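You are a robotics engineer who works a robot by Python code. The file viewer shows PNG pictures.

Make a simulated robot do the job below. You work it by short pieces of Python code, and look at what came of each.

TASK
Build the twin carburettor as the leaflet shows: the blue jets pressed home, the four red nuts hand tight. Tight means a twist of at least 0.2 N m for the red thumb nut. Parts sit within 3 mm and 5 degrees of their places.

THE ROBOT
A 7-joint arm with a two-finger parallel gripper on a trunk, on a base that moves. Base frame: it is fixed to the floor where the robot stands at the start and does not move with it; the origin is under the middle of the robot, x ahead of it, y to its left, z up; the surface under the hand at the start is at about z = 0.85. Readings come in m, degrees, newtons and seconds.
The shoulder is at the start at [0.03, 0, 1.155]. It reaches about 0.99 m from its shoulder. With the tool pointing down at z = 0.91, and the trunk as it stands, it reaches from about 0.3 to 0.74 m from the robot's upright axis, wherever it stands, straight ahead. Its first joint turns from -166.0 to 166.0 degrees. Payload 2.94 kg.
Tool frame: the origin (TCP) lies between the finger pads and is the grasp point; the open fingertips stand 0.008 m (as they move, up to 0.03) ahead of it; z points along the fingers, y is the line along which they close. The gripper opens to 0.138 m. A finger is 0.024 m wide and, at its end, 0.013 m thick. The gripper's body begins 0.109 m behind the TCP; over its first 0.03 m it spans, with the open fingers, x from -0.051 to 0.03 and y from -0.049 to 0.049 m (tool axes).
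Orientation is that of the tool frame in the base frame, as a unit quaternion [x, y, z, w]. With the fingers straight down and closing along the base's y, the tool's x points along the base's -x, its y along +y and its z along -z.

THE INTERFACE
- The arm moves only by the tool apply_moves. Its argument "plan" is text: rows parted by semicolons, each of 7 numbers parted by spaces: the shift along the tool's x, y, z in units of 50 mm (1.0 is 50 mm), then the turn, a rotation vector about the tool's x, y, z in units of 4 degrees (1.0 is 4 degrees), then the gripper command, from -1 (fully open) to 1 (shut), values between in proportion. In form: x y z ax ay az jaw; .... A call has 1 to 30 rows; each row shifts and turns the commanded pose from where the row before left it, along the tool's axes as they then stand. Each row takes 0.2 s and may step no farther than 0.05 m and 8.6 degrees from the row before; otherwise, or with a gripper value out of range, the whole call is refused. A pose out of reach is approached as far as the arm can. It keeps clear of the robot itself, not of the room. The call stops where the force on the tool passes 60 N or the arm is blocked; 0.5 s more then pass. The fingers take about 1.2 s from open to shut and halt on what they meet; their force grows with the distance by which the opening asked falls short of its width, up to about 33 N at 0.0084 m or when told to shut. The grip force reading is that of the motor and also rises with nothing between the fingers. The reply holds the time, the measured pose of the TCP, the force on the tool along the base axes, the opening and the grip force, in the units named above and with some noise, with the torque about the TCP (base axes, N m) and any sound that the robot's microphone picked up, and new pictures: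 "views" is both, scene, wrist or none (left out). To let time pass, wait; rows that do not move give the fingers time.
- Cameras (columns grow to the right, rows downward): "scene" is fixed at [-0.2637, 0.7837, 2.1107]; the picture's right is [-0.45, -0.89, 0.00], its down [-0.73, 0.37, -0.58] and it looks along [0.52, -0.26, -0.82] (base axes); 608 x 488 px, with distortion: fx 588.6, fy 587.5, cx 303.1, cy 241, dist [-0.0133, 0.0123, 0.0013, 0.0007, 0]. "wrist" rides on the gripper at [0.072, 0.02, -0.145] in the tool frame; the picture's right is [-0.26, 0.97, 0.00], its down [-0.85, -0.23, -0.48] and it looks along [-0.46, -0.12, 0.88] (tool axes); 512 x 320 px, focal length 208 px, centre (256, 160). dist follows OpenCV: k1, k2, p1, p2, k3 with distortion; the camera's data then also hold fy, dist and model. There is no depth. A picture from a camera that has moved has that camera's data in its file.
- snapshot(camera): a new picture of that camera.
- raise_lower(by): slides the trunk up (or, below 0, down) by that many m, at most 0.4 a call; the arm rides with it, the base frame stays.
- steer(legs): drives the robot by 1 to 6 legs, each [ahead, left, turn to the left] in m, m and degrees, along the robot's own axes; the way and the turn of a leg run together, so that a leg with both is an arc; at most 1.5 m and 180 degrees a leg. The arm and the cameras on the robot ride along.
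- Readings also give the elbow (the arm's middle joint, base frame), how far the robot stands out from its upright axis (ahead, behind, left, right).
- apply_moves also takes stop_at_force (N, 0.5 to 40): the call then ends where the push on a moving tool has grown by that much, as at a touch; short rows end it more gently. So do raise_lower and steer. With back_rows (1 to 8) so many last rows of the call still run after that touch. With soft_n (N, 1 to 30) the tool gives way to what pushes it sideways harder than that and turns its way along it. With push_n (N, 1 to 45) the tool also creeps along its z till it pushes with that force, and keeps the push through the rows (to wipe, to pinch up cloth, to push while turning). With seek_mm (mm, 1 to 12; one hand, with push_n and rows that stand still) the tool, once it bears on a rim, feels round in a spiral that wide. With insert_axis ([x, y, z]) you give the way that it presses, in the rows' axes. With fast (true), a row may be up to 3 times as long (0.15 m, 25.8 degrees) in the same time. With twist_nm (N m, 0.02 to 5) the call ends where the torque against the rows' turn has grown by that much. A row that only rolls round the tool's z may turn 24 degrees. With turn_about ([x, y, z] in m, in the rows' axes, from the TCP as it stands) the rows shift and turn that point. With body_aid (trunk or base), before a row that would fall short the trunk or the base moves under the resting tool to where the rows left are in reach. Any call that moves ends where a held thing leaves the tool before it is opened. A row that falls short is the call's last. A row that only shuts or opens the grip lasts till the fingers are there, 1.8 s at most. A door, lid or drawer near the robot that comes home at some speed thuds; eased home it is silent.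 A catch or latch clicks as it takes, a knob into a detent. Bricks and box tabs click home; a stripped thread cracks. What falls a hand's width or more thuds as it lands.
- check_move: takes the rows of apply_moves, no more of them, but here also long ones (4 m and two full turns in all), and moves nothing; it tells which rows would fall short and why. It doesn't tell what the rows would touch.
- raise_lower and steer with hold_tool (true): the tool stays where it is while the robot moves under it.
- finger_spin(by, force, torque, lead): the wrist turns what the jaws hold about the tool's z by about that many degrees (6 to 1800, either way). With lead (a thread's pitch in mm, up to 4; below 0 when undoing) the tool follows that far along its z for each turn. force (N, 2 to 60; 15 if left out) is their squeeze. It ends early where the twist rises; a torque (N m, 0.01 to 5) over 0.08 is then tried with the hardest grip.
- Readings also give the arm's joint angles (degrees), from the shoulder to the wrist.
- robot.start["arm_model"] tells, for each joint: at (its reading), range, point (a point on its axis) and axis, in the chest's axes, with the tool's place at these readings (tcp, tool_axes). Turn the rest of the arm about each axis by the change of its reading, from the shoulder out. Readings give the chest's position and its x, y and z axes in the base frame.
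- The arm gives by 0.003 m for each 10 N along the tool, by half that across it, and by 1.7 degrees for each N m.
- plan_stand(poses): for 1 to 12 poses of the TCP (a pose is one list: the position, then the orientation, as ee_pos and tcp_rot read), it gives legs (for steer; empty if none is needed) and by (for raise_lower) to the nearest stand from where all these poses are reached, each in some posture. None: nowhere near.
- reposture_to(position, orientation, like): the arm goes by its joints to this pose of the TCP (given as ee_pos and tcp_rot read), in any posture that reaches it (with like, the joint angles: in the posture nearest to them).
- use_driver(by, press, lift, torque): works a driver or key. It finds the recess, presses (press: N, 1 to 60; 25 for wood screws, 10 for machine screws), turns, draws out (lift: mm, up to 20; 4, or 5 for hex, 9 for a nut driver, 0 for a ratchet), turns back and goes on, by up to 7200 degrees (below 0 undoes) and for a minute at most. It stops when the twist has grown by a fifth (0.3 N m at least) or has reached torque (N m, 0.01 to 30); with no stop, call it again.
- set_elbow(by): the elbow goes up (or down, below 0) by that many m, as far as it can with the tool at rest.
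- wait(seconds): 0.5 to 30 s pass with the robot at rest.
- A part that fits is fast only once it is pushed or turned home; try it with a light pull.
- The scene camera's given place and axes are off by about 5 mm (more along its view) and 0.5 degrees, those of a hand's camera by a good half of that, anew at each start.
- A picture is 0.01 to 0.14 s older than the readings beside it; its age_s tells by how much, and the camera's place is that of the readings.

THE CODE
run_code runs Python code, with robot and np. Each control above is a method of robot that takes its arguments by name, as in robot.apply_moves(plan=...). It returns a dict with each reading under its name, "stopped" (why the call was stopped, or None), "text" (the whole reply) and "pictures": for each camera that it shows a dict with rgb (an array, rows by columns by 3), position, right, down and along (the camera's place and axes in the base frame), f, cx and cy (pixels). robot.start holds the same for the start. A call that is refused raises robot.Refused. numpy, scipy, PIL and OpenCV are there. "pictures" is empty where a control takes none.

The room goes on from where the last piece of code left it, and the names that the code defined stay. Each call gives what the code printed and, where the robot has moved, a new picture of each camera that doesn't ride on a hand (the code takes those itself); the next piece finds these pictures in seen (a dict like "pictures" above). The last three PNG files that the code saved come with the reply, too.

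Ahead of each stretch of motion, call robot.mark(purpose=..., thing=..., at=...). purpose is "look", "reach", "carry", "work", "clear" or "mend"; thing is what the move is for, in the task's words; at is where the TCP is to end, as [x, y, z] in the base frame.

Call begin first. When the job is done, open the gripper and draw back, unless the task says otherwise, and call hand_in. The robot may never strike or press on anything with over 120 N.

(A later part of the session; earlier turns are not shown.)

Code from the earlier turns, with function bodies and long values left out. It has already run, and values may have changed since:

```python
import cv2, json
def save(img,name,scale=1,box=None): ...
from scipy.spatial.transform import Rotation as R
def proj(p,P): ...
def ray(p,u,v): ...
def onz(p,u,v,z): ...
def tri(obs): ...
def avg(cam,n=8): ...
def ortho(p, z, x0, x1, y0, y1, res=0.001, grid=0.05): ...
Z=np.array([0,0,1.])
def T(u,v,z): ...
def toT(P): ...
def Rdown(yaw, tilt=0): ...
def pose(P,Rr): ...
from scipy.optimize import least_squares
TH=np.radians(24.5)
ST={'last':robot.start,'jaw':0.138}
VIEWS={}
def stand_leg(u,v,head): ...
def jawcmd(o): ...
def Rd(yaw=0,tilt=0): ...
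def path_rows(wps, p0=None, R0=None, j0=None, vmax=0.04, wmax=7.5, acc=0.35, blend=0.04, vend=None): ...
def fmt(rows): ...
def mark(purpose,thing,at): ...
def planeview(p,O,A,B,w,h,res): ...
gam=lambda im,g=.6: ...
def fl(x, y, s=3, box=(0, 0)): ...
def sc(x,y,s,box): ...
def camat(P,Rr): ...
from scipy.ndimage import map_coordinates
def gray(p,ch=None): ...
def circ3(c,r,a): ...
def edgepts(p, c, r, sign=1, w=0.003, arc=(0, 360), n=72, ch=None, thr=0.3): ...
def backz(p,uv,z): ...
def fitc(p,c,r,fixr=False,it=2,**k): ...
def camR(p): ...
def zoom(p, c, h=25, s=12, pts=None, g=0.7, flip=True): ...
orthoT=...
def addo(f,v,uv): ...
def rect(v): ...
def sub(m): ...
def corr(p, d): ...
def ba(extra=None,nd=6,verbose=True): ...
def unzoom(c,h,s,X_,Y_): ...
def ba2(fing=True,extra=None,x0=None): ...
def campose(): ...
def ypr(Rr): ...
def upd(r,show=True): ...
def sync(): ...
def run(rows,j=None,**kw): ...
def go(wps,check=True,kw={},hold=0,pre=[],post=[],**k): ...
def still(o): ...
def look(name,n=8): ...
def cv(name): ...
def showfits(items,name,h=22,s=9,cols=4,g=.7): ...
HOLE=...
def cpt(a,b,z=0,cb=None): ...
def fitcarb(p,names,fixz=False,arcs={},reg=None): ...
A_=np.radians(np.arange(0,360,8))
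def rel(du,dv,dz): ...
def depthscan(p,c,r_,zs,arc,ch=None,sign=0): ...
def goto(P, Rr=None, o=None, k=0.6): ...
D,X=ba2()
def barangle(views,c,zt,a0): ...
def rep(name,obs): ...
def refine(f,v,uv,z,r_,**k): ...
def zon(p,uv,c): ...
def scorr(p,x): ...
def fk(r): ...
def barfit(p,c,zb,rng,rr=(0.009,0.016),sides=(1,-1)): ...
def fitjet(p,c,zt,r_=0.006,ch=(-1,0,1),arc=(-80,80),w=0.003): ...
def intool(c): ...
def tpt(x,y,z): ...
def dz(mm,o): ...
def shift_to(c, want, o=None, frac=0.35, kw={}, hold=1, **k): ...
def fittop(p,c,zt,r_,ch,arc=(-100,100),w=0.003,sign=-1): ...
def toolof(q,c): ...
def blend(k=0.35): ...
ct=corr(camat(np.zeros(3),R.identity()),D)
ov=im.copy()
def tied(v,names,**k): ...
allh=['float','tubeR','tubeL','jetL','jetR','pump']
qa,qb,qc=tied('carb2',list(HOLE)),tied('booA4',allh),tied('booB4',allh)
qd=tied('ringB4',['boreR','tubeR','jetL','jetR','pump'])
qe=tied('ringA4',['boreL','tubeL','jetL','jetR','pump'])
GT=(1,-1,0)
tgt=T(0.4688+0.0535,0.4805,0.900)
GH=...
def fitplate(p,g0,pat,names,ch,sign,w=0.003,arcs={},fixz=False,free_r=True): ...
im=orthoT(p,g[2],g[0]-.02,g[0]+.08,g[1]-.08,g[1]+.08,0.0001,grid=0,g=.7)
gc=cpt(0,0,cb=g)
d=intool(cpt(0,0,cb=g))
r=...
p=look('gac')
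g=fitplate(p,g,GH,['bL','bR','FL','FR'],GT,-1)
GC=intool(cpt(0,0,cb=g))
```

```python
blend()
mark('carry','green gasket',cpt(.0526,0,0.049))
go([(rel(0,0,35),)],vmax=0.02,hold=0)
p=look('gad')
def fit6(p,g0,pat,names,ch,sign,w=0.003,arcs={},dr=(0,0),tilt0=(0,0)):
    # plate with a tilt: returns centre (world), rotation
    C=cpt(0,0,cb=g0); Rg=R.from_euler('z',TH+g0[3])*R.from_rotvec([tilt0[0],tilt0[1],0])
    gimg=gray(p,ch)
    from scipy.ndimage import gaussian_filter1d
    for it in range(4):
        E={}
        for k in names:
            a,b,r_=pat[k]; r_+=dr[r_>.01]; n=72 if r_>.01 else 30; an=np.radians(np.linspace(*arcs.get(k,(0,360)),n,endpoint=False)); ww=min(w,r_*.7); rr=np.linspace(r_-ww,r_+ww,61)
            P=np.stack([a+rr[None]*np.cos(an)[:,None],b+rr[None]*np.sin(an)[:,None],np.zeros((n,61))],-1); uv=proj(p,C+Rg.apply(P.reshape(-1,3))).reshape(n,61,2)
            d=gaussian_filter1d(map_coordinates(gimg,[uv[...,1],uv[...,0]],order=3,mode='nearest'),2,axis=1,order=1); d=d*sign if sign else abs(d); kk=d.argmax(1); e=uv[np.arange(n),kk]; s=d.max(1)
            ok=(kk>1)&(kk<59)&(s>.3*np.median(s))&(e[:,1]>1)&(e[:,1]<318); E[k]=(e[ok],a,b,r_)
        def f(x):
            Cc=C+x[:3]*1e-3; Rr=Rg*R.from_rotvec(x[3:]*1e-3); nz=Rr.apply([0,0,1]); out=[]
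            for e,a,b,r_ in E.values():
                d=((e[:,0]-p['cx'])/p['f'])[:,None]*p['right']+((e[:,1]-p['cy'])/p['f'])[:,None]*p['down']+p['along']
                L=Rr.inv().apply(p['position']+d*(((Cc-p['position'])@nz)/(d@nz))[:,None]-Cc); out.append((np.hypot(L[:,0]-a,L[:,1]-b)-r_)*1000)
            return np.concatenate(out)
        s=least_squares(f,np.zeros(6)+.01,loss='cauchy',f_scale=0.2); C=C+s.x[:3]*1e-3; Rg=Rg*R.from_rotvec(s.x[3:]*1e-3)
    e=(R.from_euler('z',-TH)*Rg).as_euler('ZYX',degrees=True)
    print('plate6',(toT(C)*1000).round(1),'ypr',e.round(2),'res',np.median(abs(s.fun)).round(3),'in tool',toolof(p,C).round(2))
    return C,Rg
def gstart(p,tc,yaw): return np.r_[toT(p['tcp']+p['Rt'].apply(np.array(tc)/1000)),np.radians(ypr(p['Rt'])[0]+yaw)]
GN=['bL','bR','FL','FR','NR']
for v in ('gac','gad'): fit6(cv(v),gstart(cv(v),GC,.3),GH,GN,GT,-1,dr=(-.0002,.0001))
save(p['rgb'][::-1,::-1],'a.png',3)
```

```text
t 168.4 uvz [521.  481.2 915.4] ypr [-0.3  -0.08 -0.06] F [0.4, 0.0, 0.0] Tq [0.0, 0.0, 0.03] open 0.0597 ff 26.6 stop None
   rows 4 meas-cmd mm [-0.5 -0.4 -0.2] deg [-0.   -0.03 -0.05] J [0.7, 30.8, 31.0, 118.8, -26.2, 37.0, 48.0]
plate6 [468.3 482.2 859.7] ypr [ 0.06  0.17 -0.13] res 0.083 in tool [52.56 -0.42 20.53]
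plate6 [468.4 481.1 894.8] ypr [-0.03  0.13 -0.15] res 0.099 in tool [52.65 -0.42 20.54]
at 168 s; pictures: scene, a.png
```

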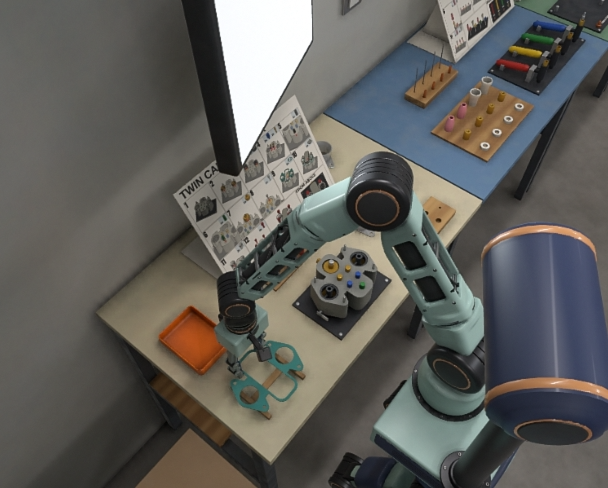

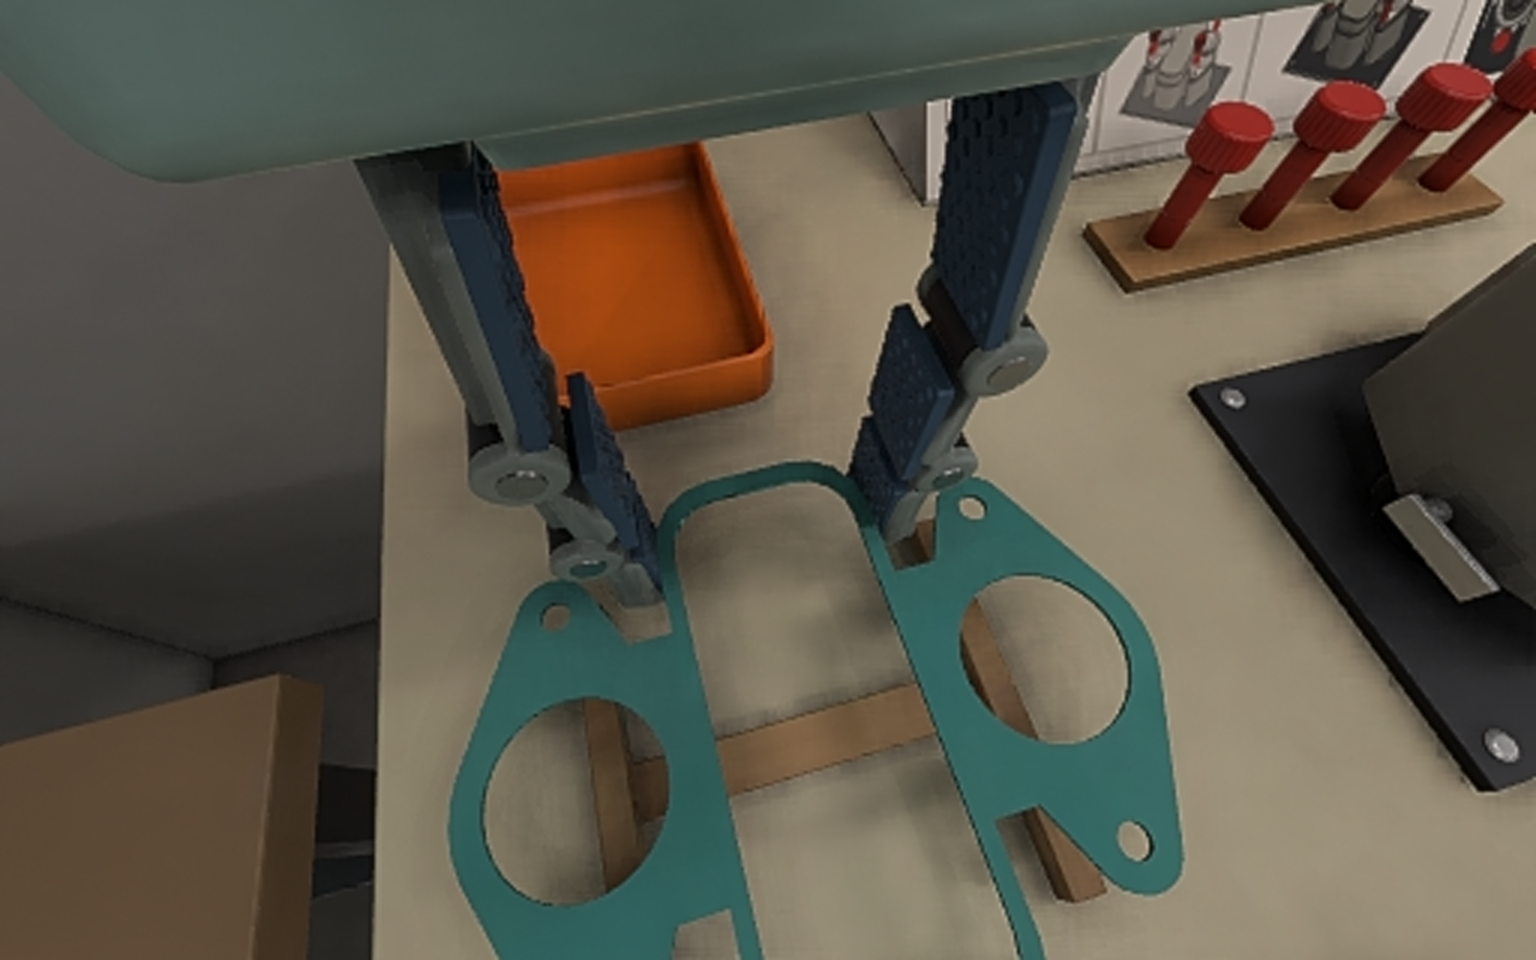

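```python
blend()
CB=np.array([0.4763,0.1910,0.9313,np.radians(-0.37)])
Rg_=Rd(-0.65); tgt=cpt(0,0,0.0275)-Rg_.apply(np.array([52.6,-0.42,20.5])/1000)
mark('carry','green gasket',tgt)
go([(T(0.522,0.47,1.012),Rg_),(tgt+0.033*Z,),(tgt,)],hold=3,blend=0.022,vend=0.25,vmax=0.035); blend()
p=look('gae'); save(p['rgb'][::-1,::-1],'b.png',3)
C,Rg=fit6(p,gstart(p,GC,.3),GH,GN,GT,-1,dr=(-.0002,.0001),w=0.002)
```

```text
t 171.8 uvz [528.6 191.8 977.8] ypr [-0.74  0.37  0.08] F [-0.19, -0.11, -0.58] Tq [0.01, 0.01, -0.02] open 0.0597 ff 26.8 stop None
   rows 17 meas-cmd mm [-0.3  1.  -1.5] deg [ 0.08  0.37 -0.09] J [39.5, 20.1, 27.2, 119.4, -13.2, 43.7, -3.6]
plate6 [475.8 192.1 957.7] ypr [-0.47  0.6   0.02] res 0.128 in tool [52.61 -0.44 20.41]
at 172 s; pictures: scene, b.png
```

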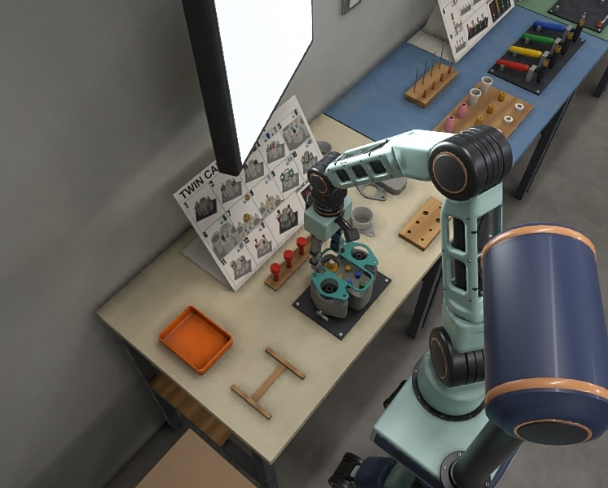

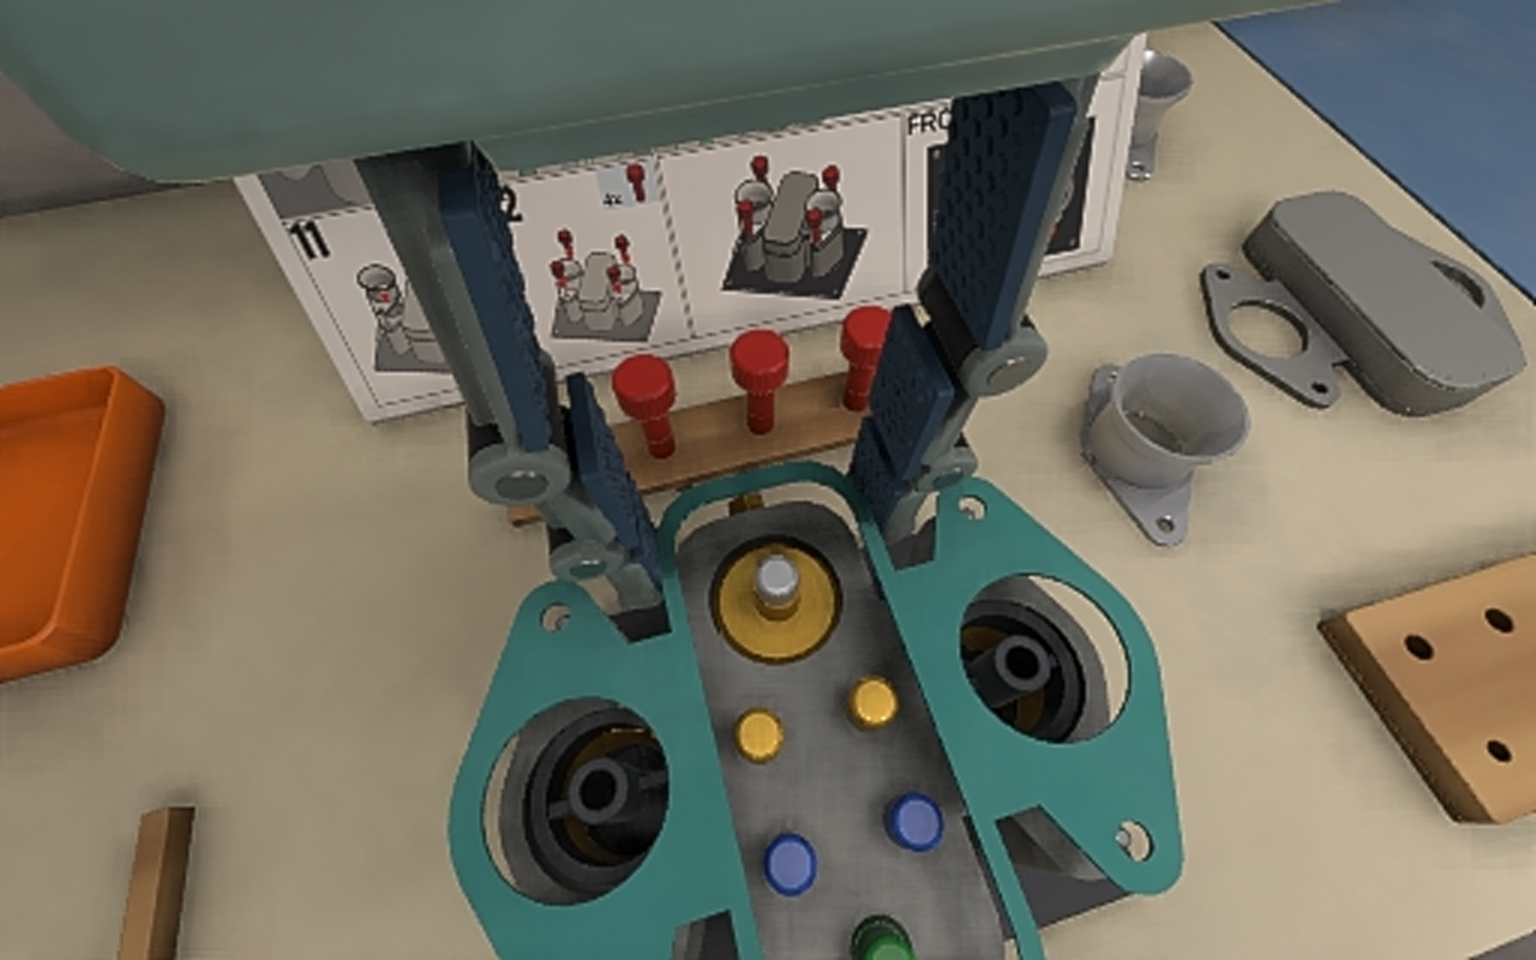

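```python
cb=fitcarb(p,['boreL','boreR','float'],arcs={'boreL':(10,170),'boreR':(-120,10)})
print('gasket - body',(toT(C-cpt(0,0,cb=cb))*1000).round(2),'yaw',(R.from_euler('z',-TH)*Rg).as_euler('ZYX',degrees=True)[0]-np.degrees(cb[3]))
ims=[]
for a,b in ((.042,.058),(.042,-.058),(-.042,-.058)):
    s=cpt(a,b,0.021,cb=cb); hh=C+Rg.apply([a,b,0])
    ims.append(zoom(p,proj(p,s),10,25,np.vstack([proj(p,circ3(s,.0018,A_[::5])),proj(p,circ3(hh,.0035,A_[::3]))]),g=.8))
save(np.hstack(ims),'a.png')
```

```text
carb [475.93 191.58 930.54] yaw -0.34 res 0.085
gasket - body [-0.11  0.54 27.21] yaw -0.12846804876121093
at 172 s; pictures: a.png
```

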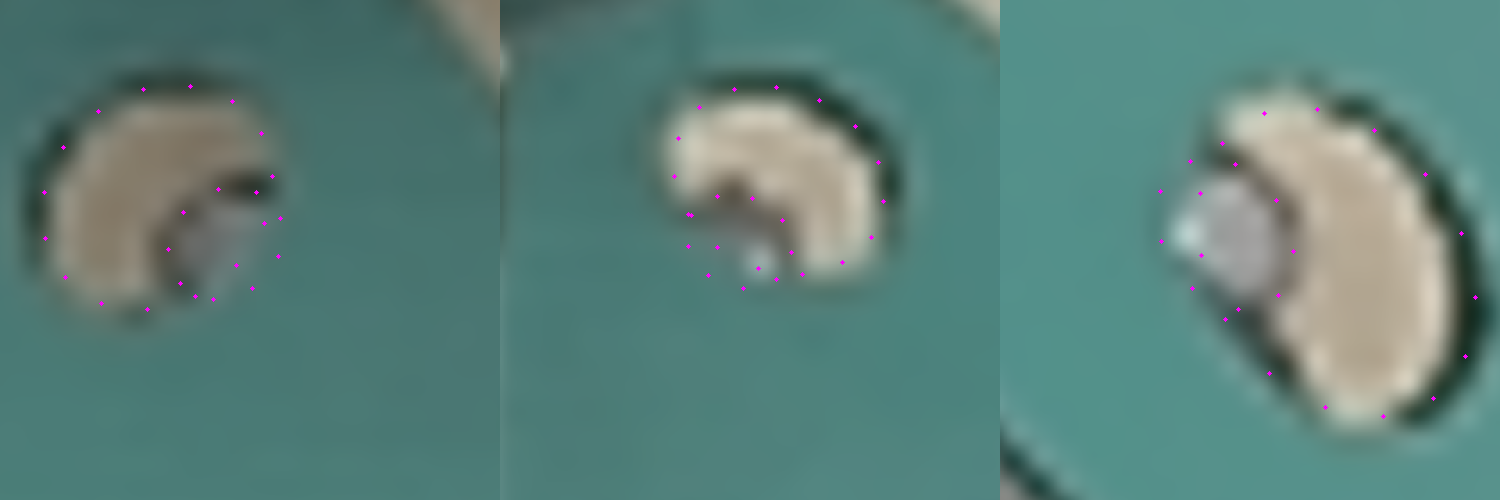

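```python
mark('carry','green gasket',ST['p']-0.019*Z)
R1=R.from_euler('z',0.13,degrees=True)*ST['Rc']
r=go([(rel(0.1,-0.45,-1.5),R1),(rel(0.1,-0.45,-19),)],blend=0.001,vmax=0.003,acc=0.5,kw=dict(stop_at_force=3))
p=look('gaf'); C,Rg=fit6(p,gstart(p,GC,.3),GH,['bL','bR'],GT,-1,dr=(-.0002,.0001),w=0.002)
save(p['rgb'][::-1,::-1],'b.png',3)
```

```text
t 174.1 uvz [528.8 191.1 963.7] ypr [-0.77  0.35  0.14] F [0.2, 0.4, 0.1] Tq [0.03, 0.01, 0.03] open 0.0597 ff 26.7 stop stopped in row 8: the force on the tool changed by as much as was asked; the commanded pose now lies on the row's line, as far along as the tool got
   > stopped in row 8: the force on the tool changed by as much as was asked; the commanded pose now lies on the row's line, as far along as the tool got
   rows 8 meas-cmd mm [-0.   0.4  3.9] deg [ 0.13  0.26 -0.23] J [38.7, 21.8, 26.3, 120.1, -14.4, 41.4, -2.6]
plate6 [476.2 191.4 943.6] ypr [-0.49  1.45  0.09] res 0.072 in tool [52.54 -0.42 20.41]
at 174 s; pictures: scene, b.png
```

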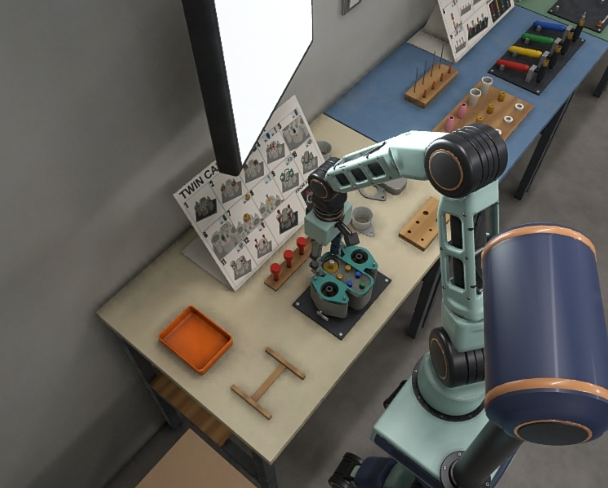

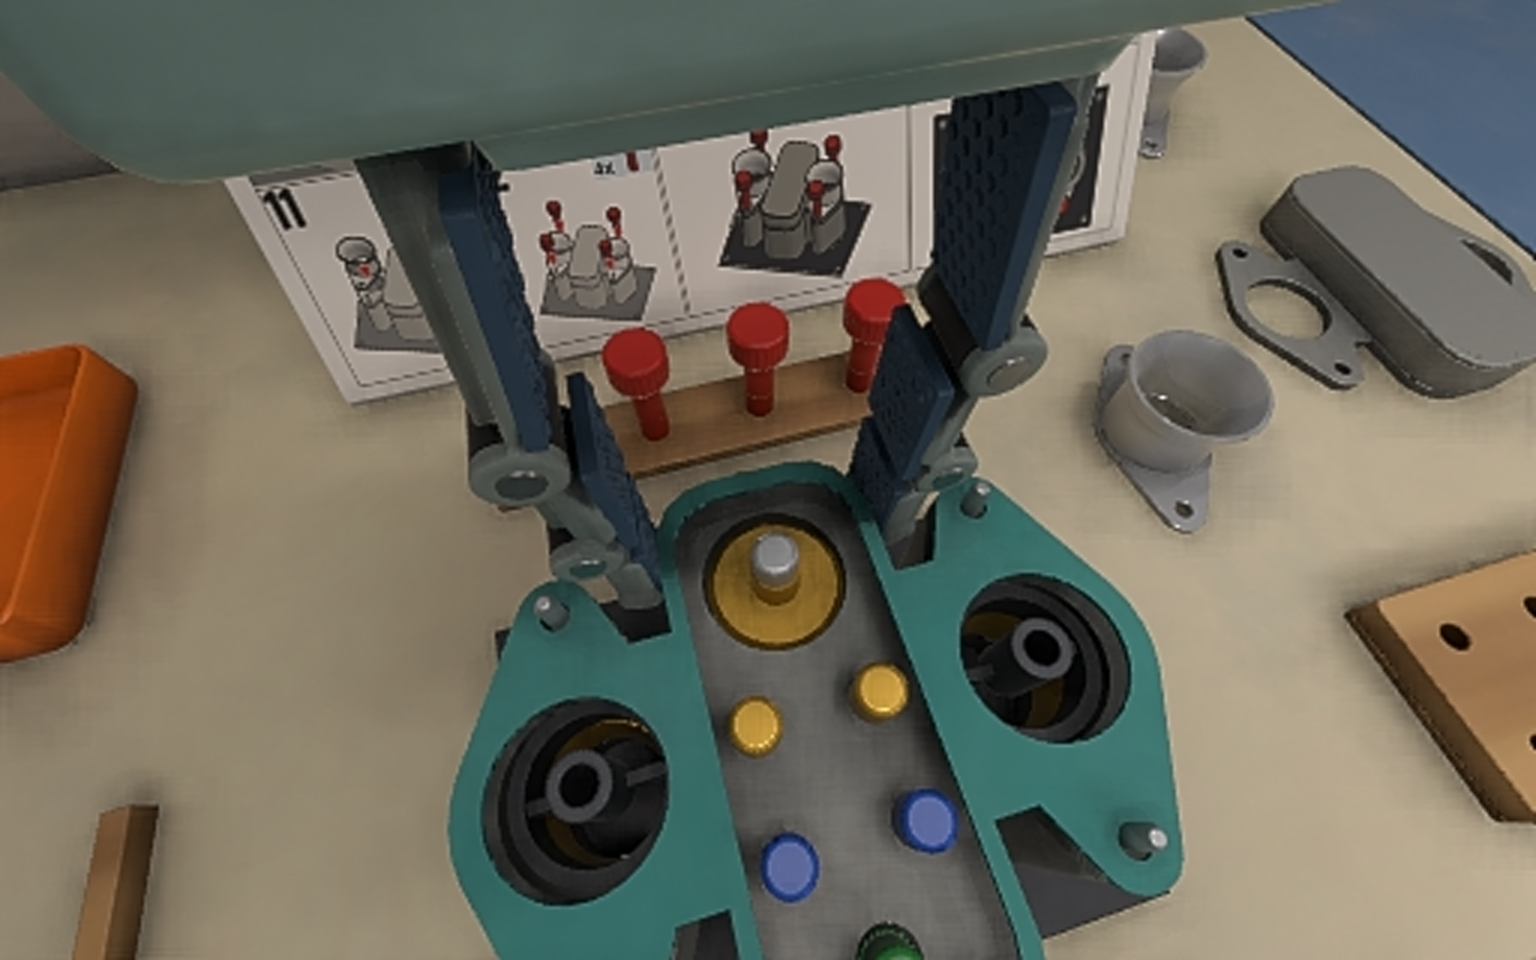

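```python
mark('carry','green gasket',ST['p']-0.005*Z)
r=run([dz(-2.4,0.05),dz(-2.2,0.05)],stop_at_force=6)
mark('clear','green gasket',ST['p'])
r=run([still(0.0645)])
p=look('gag'); save(p['rgb'][::-1,::-1],'b.png',3)
cb=fitcarb(p,['float']); 
C,Rg=fit6(p,np.r_[cb[:2],0.933,cb[3]],GH,['bL','bR'],GT,-1,dr=(-.0002,.0001),w=0.003)
```

```text
t 175.2 uvz [528.8 191.2 963.7] ypr [-0.76  0.37  0.14] F [-0.1, 0.1, 0.3] Tq [0.06, 0.01, -0.02] open 0.0597 ff 26.9 stop stopped in row 2: the force on the tool changed by as much as was asked; the commanded pose now lies on the row's line, as far along as the tool got
   > stopped in row 2: the force on the tool changed by as much as was asked; the commanded pose now lies on the row's line, as far along as the tool got
   rows 2 meas-cmd mm [0.  0.1 4.6] deg [-0.01  0.02  0.01] J [38.6, 21.8, 26.2, 120.1, -14.4, 41.4, -2.6]
t 175.7 uvz [528.1 191.7 962.1] ypr [-0.24  0.36  0.07] F [0.0, -0.16, -0.04] Tq [0.01, 0.0, 0.05] open 0.0644 ff 0.1 stop None
   rows 1 meas-cmd mm [-0.7  0.6 -1.6] deg [-0.07 -0.01  0.52] J [38.7, 21.8, 26.3, 120.1, -14.5, 41.4, -3.1]
carb [476.14 191.87 930.5 ] yaw -0.37 res 0.071
plate6 [476.2 191.8 931.7] ypr [-0.27  0.36  0.12] res 0.092 in tool [51.68 -0.19 30.71]
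at 176 s; pictures: scene, b.png
```

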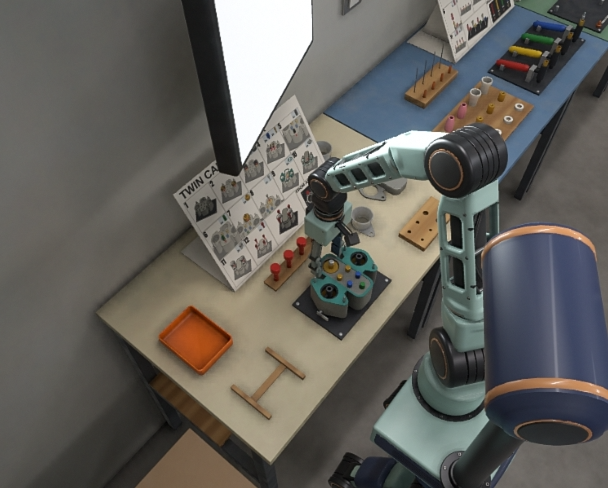

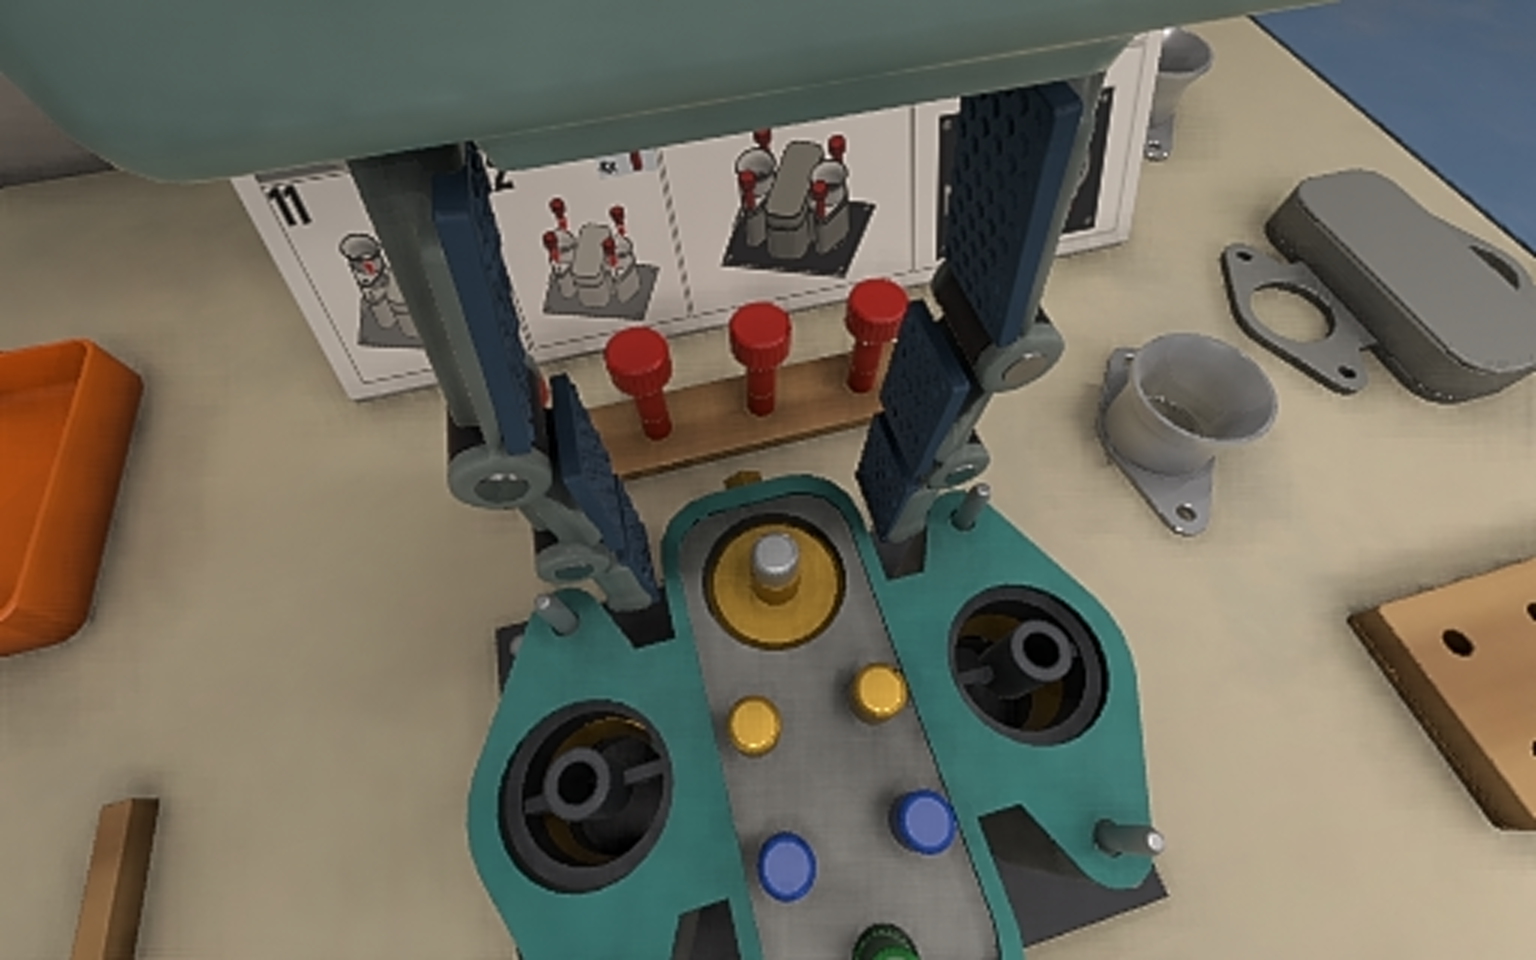

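```python
ST['pc']=ST['p']+0.5*(ST['pc']-ST['p']); ST['Rc']=ST['R']
tgt=T(0.610,-0.179,0.918)
mark('reach','cover',tgt)
go([(rel(0,0,45),),(T(0.57,-0.02,1.0),Rd(-0.5),0.078),(tgt+0.05*Z,),(tgt,)],hold=3,blend=0.025,vend=0.25); blend()
p=look('co'); save(p['rgb'][::-1,::-1],'b.png',3)
CH={'bL':(0,.058,.0205),'bR':(0,-.058,.0205),'FL':(.042,.058,.0035),'FR':(.042,-.058,.0035),'NL':(-.042,.058,.0035),'NR':(-.042,-.058,.0035)}
save(orthoT(p,0.8525,0.52,0.70,-0.28,-0.08,0.00016,grid=0.01,g=.8),'a.png')
```

```text
t 179.2 uvz [ 609.5 -180.5  917.2] ypr [-0.88 -0.29 -0.13] F [0.31, 0.01, -0.22] Tq [0.01, 0.03, 0.02] open 0.0767 ff 0.1 stop None
   rows 17 meas-cmd mm [-0.5 -1.5 -0.8] deg [-0.13 -0.29 -0.38] J [52.9, 63.6, 17.5, 49.5, -16.7, 68.5, -38.1]
at 179 s; pictures: scene, b.png, a.png
```

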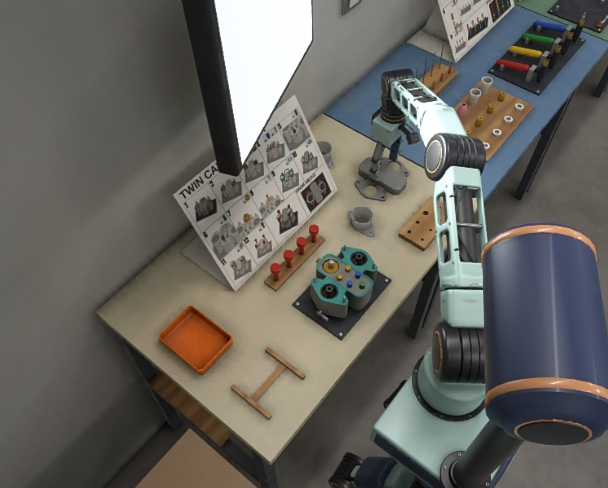

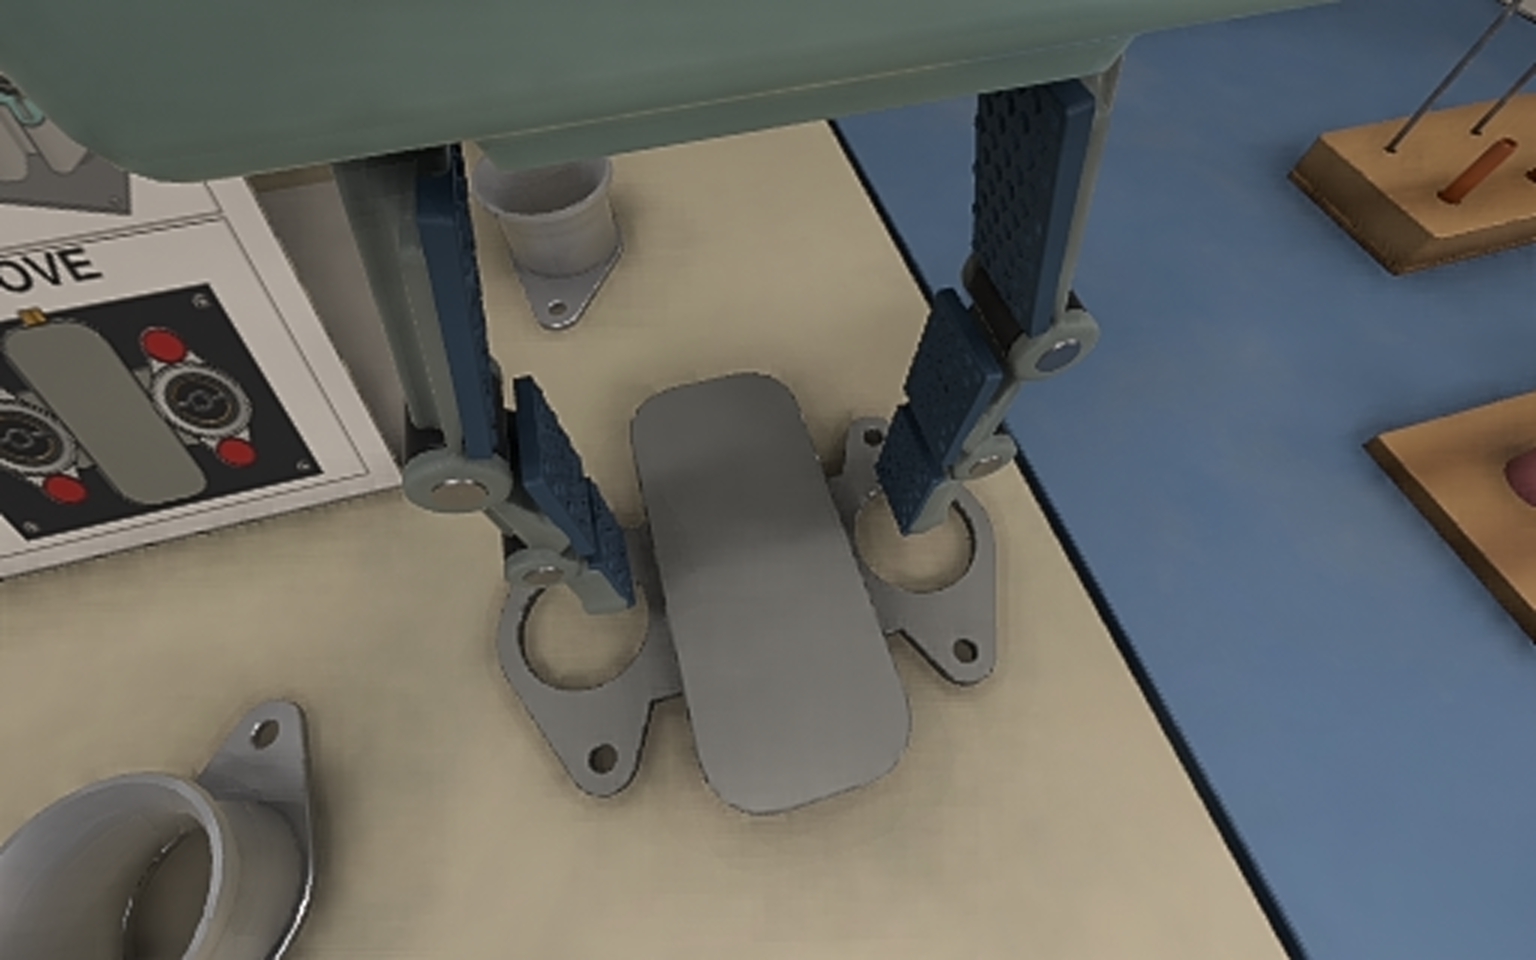

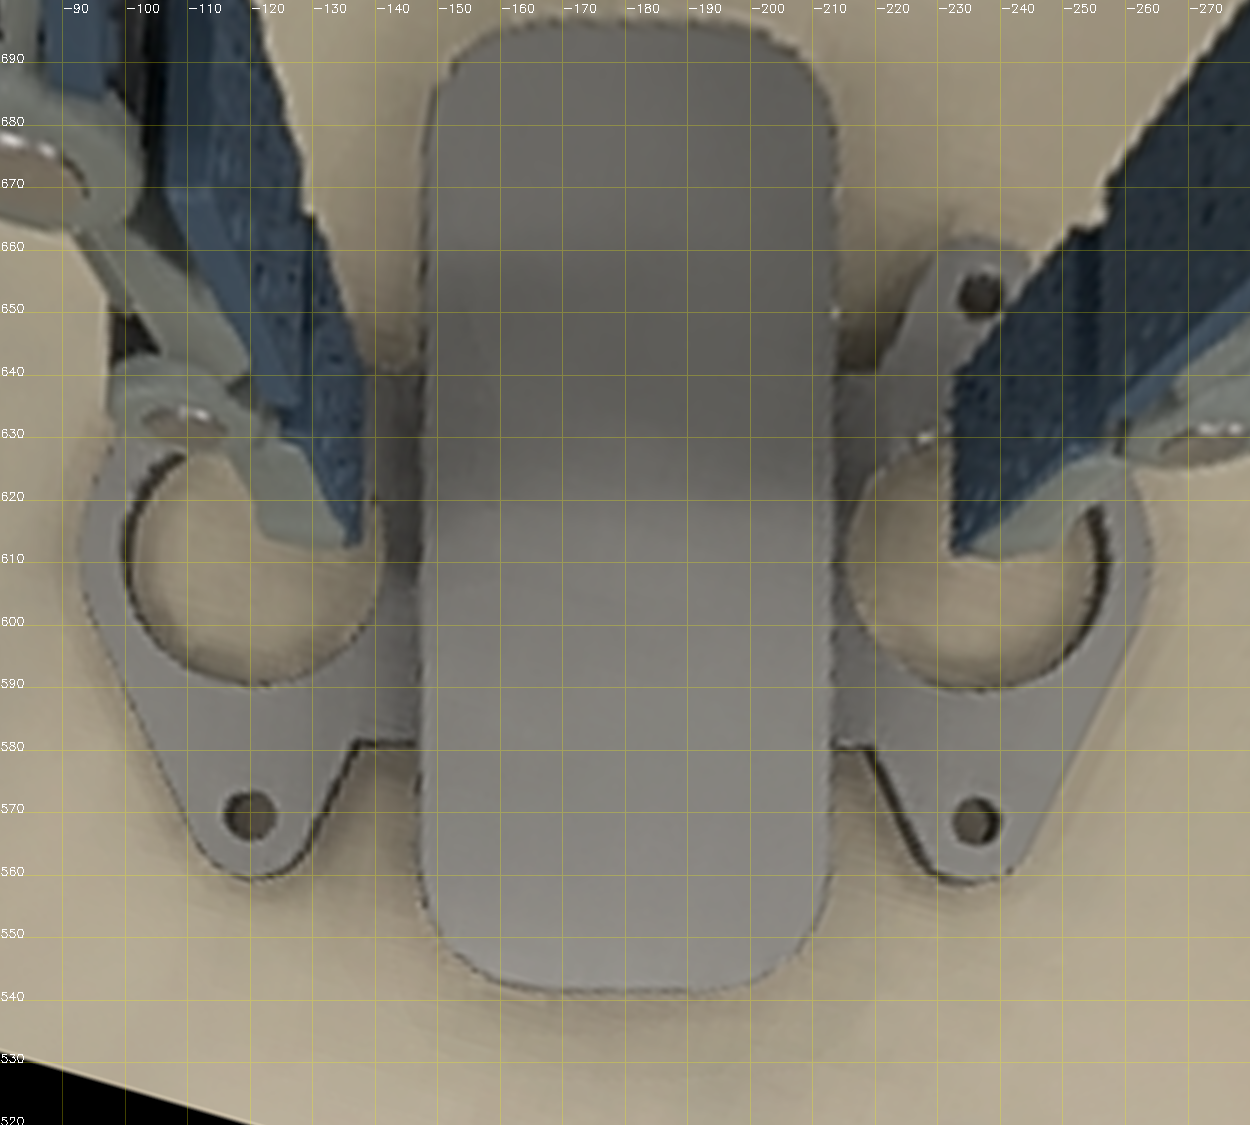

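```python
import inspect
p=look('co2')
save(p['rgb'][::-1,::-1],'w.png',3)
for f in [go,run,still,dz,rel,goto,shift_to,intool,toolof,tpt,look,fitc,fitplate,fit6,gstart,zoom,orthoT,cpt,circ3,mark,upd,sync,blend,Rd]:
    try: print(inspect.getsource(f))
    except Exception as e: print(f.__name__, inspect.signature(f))
print(CH); print(GH); print(ST)
```

```text
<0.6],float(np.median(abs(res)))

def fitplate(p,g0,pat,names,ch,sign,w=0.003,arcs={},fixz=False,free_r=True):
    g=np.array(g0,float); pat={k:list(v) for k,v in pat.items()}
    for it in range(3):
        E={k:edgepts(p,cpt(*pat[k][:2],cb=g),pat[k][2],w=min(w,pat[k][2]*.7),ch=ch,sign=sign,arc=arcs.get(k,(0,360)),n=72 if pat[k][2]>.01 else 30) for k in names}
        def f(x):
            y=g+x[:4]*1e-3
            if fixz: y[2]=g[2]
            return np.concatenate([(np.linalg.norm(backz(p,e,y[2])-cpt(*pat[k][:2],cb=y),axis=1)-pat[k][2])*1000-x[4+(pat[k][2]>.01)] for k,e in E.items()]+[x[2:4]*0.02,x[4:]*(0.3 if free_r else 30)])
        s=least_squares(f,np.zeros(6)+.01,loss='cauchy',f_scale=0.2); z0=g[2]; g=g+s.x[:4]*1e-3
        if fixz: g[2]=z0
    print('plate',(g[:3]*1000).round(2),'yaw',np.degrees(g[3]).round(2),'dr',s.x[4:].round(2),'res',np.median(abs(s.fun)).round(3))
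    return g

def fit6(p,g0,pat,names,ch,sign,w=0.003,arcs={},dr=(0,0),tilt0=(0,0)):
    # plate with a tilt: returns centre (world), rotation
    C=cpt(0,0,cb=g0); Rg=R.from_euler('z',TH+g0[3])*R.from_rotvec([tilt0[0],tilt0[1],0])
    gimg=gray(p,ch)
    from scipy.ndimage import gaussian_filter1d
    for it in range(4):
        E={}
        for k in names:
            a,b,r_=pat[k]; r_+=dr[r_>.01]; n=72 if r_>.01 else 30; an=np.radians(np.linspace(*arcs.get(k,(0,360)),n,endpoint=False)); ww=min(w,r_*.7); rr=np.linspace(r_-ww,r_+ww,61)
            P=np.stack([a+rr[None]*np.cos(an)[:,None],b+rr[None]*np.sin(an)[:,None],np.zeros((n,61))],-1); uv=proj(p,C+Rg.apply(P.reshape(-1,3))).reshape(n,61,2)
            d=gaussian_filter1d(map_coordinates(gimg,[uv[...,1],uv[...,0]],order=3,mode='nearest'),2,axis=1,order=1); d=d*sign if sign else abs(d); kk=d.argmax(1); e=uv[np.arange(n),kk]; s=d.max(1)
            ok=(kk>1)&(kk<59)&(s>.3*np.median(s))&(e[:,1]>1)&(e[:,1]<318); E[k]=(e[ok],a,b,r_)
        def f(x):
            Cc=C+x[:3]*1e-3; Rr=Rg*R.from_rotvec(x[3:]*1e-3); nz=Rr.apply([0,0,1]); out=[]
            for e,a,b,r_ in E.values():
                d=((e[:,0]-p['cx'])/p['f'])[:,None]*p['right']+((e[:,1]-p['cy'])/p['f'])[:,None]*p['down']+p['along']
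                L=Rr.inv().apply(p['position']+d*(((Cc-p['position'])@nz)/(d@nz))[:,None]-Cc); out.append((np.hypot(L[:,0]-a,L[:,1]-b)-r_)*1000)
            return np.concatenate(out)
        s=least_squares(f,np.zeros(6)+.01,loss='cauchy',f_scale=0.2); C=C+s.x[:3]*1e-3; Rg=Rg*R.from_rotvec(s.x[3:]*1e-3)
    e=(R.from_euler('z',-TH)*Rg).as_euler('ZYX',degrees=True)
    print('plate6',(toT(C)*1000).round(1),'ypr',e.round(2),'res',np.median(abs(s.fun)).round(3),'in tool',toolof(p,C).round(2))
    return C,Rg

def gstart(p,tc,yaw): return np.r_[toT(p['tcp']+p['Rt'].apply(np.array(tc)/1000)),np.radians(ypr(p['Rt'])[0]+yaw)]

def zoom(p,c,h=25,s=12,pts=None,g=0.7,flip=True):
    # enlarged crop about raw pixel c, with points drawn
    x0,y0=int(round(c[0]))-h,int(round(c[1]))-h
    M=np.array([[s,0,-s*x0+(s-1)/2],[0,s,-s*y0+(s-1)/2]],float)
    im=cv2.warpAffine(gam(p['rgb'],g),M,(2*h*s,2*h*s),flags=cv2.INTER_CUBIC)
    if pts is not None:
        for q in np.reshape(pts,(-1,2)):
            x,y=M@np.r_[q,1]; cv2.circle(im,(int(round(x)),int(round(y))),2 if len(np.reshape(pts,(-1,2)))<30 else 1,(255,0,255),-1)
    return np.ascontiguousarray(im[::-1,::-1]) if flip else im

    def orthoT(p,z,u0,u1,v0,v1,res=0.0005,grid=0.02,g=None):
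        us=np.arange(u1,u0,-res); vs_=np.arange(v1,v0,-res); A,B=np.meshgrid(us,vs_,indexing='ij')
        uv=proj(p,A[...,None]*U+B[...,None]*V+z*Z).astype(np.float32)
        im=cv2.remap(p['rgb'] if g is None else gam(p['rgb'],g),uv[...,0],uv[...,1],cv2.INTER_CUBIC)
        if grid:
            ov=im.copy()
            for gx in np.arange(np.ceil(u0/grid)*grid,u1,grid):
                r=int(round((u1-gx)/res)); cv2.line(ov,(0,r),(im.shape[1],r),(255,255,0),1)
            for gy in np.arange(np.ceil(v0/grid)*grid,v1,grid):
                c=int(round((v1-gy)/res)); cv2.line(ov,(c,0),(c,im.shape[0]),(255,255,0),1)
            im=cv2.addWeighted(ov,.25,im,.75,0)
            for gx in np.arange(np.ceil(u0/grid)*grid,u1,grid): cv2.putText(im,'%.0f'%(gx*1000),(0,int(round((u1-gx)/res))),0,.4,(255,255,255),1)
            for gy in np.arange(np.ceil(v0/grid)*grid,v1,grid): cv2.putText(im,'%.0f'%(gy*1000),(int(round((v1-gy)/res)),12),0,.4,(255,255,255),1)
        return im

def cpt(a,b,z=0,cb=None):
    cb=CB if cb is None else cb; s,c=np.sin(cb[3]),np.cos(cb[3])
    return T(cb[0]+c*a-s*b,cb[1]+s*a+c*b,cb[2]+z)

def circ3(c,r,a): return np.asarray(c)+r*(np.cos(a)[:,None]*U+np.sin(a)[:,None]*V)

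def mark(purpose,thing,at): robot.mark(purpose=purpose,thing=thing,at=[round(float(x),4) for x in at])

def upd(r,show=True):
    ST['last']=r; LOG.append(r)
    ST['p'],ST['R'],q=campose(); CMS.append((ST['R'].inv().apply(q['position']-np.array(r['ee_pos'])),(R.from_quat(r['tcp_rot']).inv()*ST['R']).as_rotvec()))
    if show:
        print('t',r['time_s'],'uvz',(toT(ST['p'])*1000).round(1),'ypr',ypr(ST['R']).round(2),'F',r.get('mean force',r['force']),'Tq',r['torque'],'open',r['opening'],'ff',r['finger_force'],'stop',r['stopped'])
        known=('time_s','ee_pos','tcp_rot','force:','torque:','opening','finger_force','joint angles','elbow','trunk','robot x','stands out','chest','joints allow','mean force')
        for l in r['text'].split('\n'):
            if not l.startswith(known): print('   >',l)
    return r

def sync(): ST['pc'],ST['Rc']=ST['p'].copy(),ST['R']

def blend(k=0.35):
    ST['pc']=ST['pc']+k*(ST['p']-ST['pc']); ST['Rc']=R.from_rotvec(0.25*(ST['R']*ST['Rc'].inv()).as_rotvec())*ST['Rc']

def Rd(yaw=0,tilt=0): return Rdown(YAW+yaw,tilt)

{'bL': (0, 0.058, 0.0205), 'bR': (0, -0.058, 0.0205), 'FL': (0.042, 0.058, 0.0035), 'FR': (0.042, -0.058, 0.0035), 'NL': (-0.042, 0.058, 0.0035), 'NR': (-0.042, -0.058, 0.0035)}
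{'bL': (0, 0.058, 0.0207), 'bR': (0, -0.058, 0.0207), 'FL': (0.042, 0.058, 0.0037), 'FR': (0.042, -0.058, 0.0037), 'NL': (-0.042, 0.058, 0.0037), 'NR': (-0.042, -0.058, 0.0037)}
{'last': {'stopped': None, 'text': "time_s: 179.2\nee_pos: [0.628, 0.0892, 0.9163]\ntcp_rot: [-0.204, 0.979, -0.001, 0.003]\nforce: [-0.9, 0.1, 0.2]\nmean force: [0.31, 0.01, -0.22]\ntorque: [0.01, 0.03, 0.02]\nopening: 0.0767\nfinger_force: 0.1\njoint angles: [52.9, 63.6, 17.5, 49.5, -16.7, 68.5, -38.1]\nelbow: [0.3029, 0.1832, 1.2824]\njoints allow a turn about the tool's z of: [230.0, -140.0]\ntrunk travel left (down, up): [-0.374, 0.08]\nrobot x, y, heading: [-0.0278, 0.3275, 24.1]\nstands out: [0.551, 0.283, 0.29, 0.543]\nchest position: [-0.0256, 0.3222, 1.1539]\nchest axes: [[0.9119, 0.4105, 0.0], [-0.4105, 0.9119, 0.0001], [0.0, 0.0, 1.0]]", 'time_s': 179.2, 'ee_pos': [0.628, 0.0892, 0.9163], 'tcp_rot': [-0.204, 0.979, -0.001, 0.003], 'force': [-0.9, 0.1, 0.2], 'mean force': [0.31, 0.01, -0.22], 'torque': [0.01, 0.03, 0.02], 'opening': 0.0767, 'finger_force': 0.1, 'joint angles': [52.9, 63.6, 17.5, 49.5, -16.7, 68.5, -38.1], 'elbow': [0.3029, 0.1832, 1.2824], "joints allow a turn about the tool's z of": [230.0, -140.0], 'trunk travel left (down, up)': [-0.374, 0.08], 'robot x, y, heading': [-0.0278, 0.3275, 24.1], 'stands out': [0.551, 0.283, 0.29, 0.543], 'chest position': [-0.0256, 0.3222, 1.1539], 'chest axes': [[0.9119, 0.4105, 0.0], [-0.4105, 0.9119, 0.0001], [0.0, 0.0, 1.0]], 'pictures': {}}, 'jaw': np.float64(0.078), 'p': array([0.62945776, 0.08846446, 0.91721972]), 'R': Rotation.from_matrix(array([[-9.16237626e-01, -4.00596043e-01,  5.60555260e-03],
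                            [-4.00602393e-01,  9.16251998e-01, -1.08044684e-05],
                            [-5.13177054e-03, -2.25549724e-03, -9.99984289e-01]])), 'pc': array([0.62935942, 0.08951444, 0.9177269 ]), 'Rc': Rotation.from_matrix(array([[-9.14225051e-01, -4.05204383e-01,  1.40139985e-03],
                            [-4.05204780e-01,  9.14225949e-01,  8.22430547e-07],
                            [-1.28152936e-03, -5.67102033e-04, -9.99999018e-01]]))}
at 179 s; pictures: w.png
```

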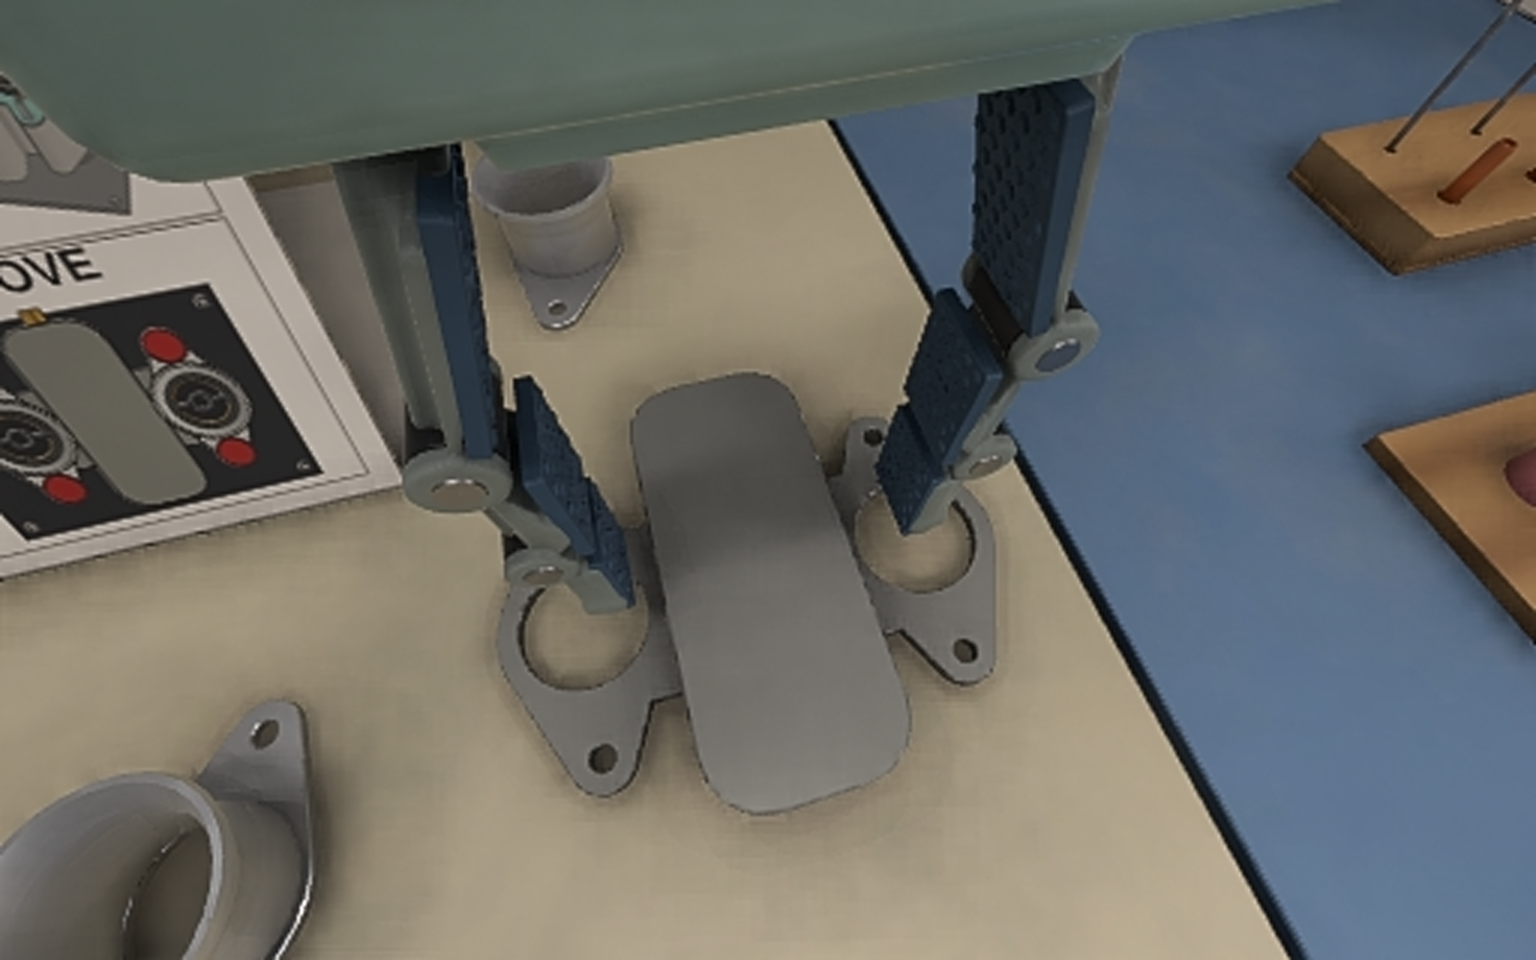

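```python
s=robot.snapshot(camera='scene')['pictures']['scene']
save(gam(s['rgb'],0.8),'s.png',2)
import os; print(sorted(os.listdir('.')))
```

```text
['.link', '.mark', '.new', '.shown', 'a.png', 'b.png', 'c.png', 'carb2.png', 'now.json', 'pics', 'printed.txt', 's.png', 'w.png', 'w0.png', 'w1.png']
at 179 s; pictures: s.png
```

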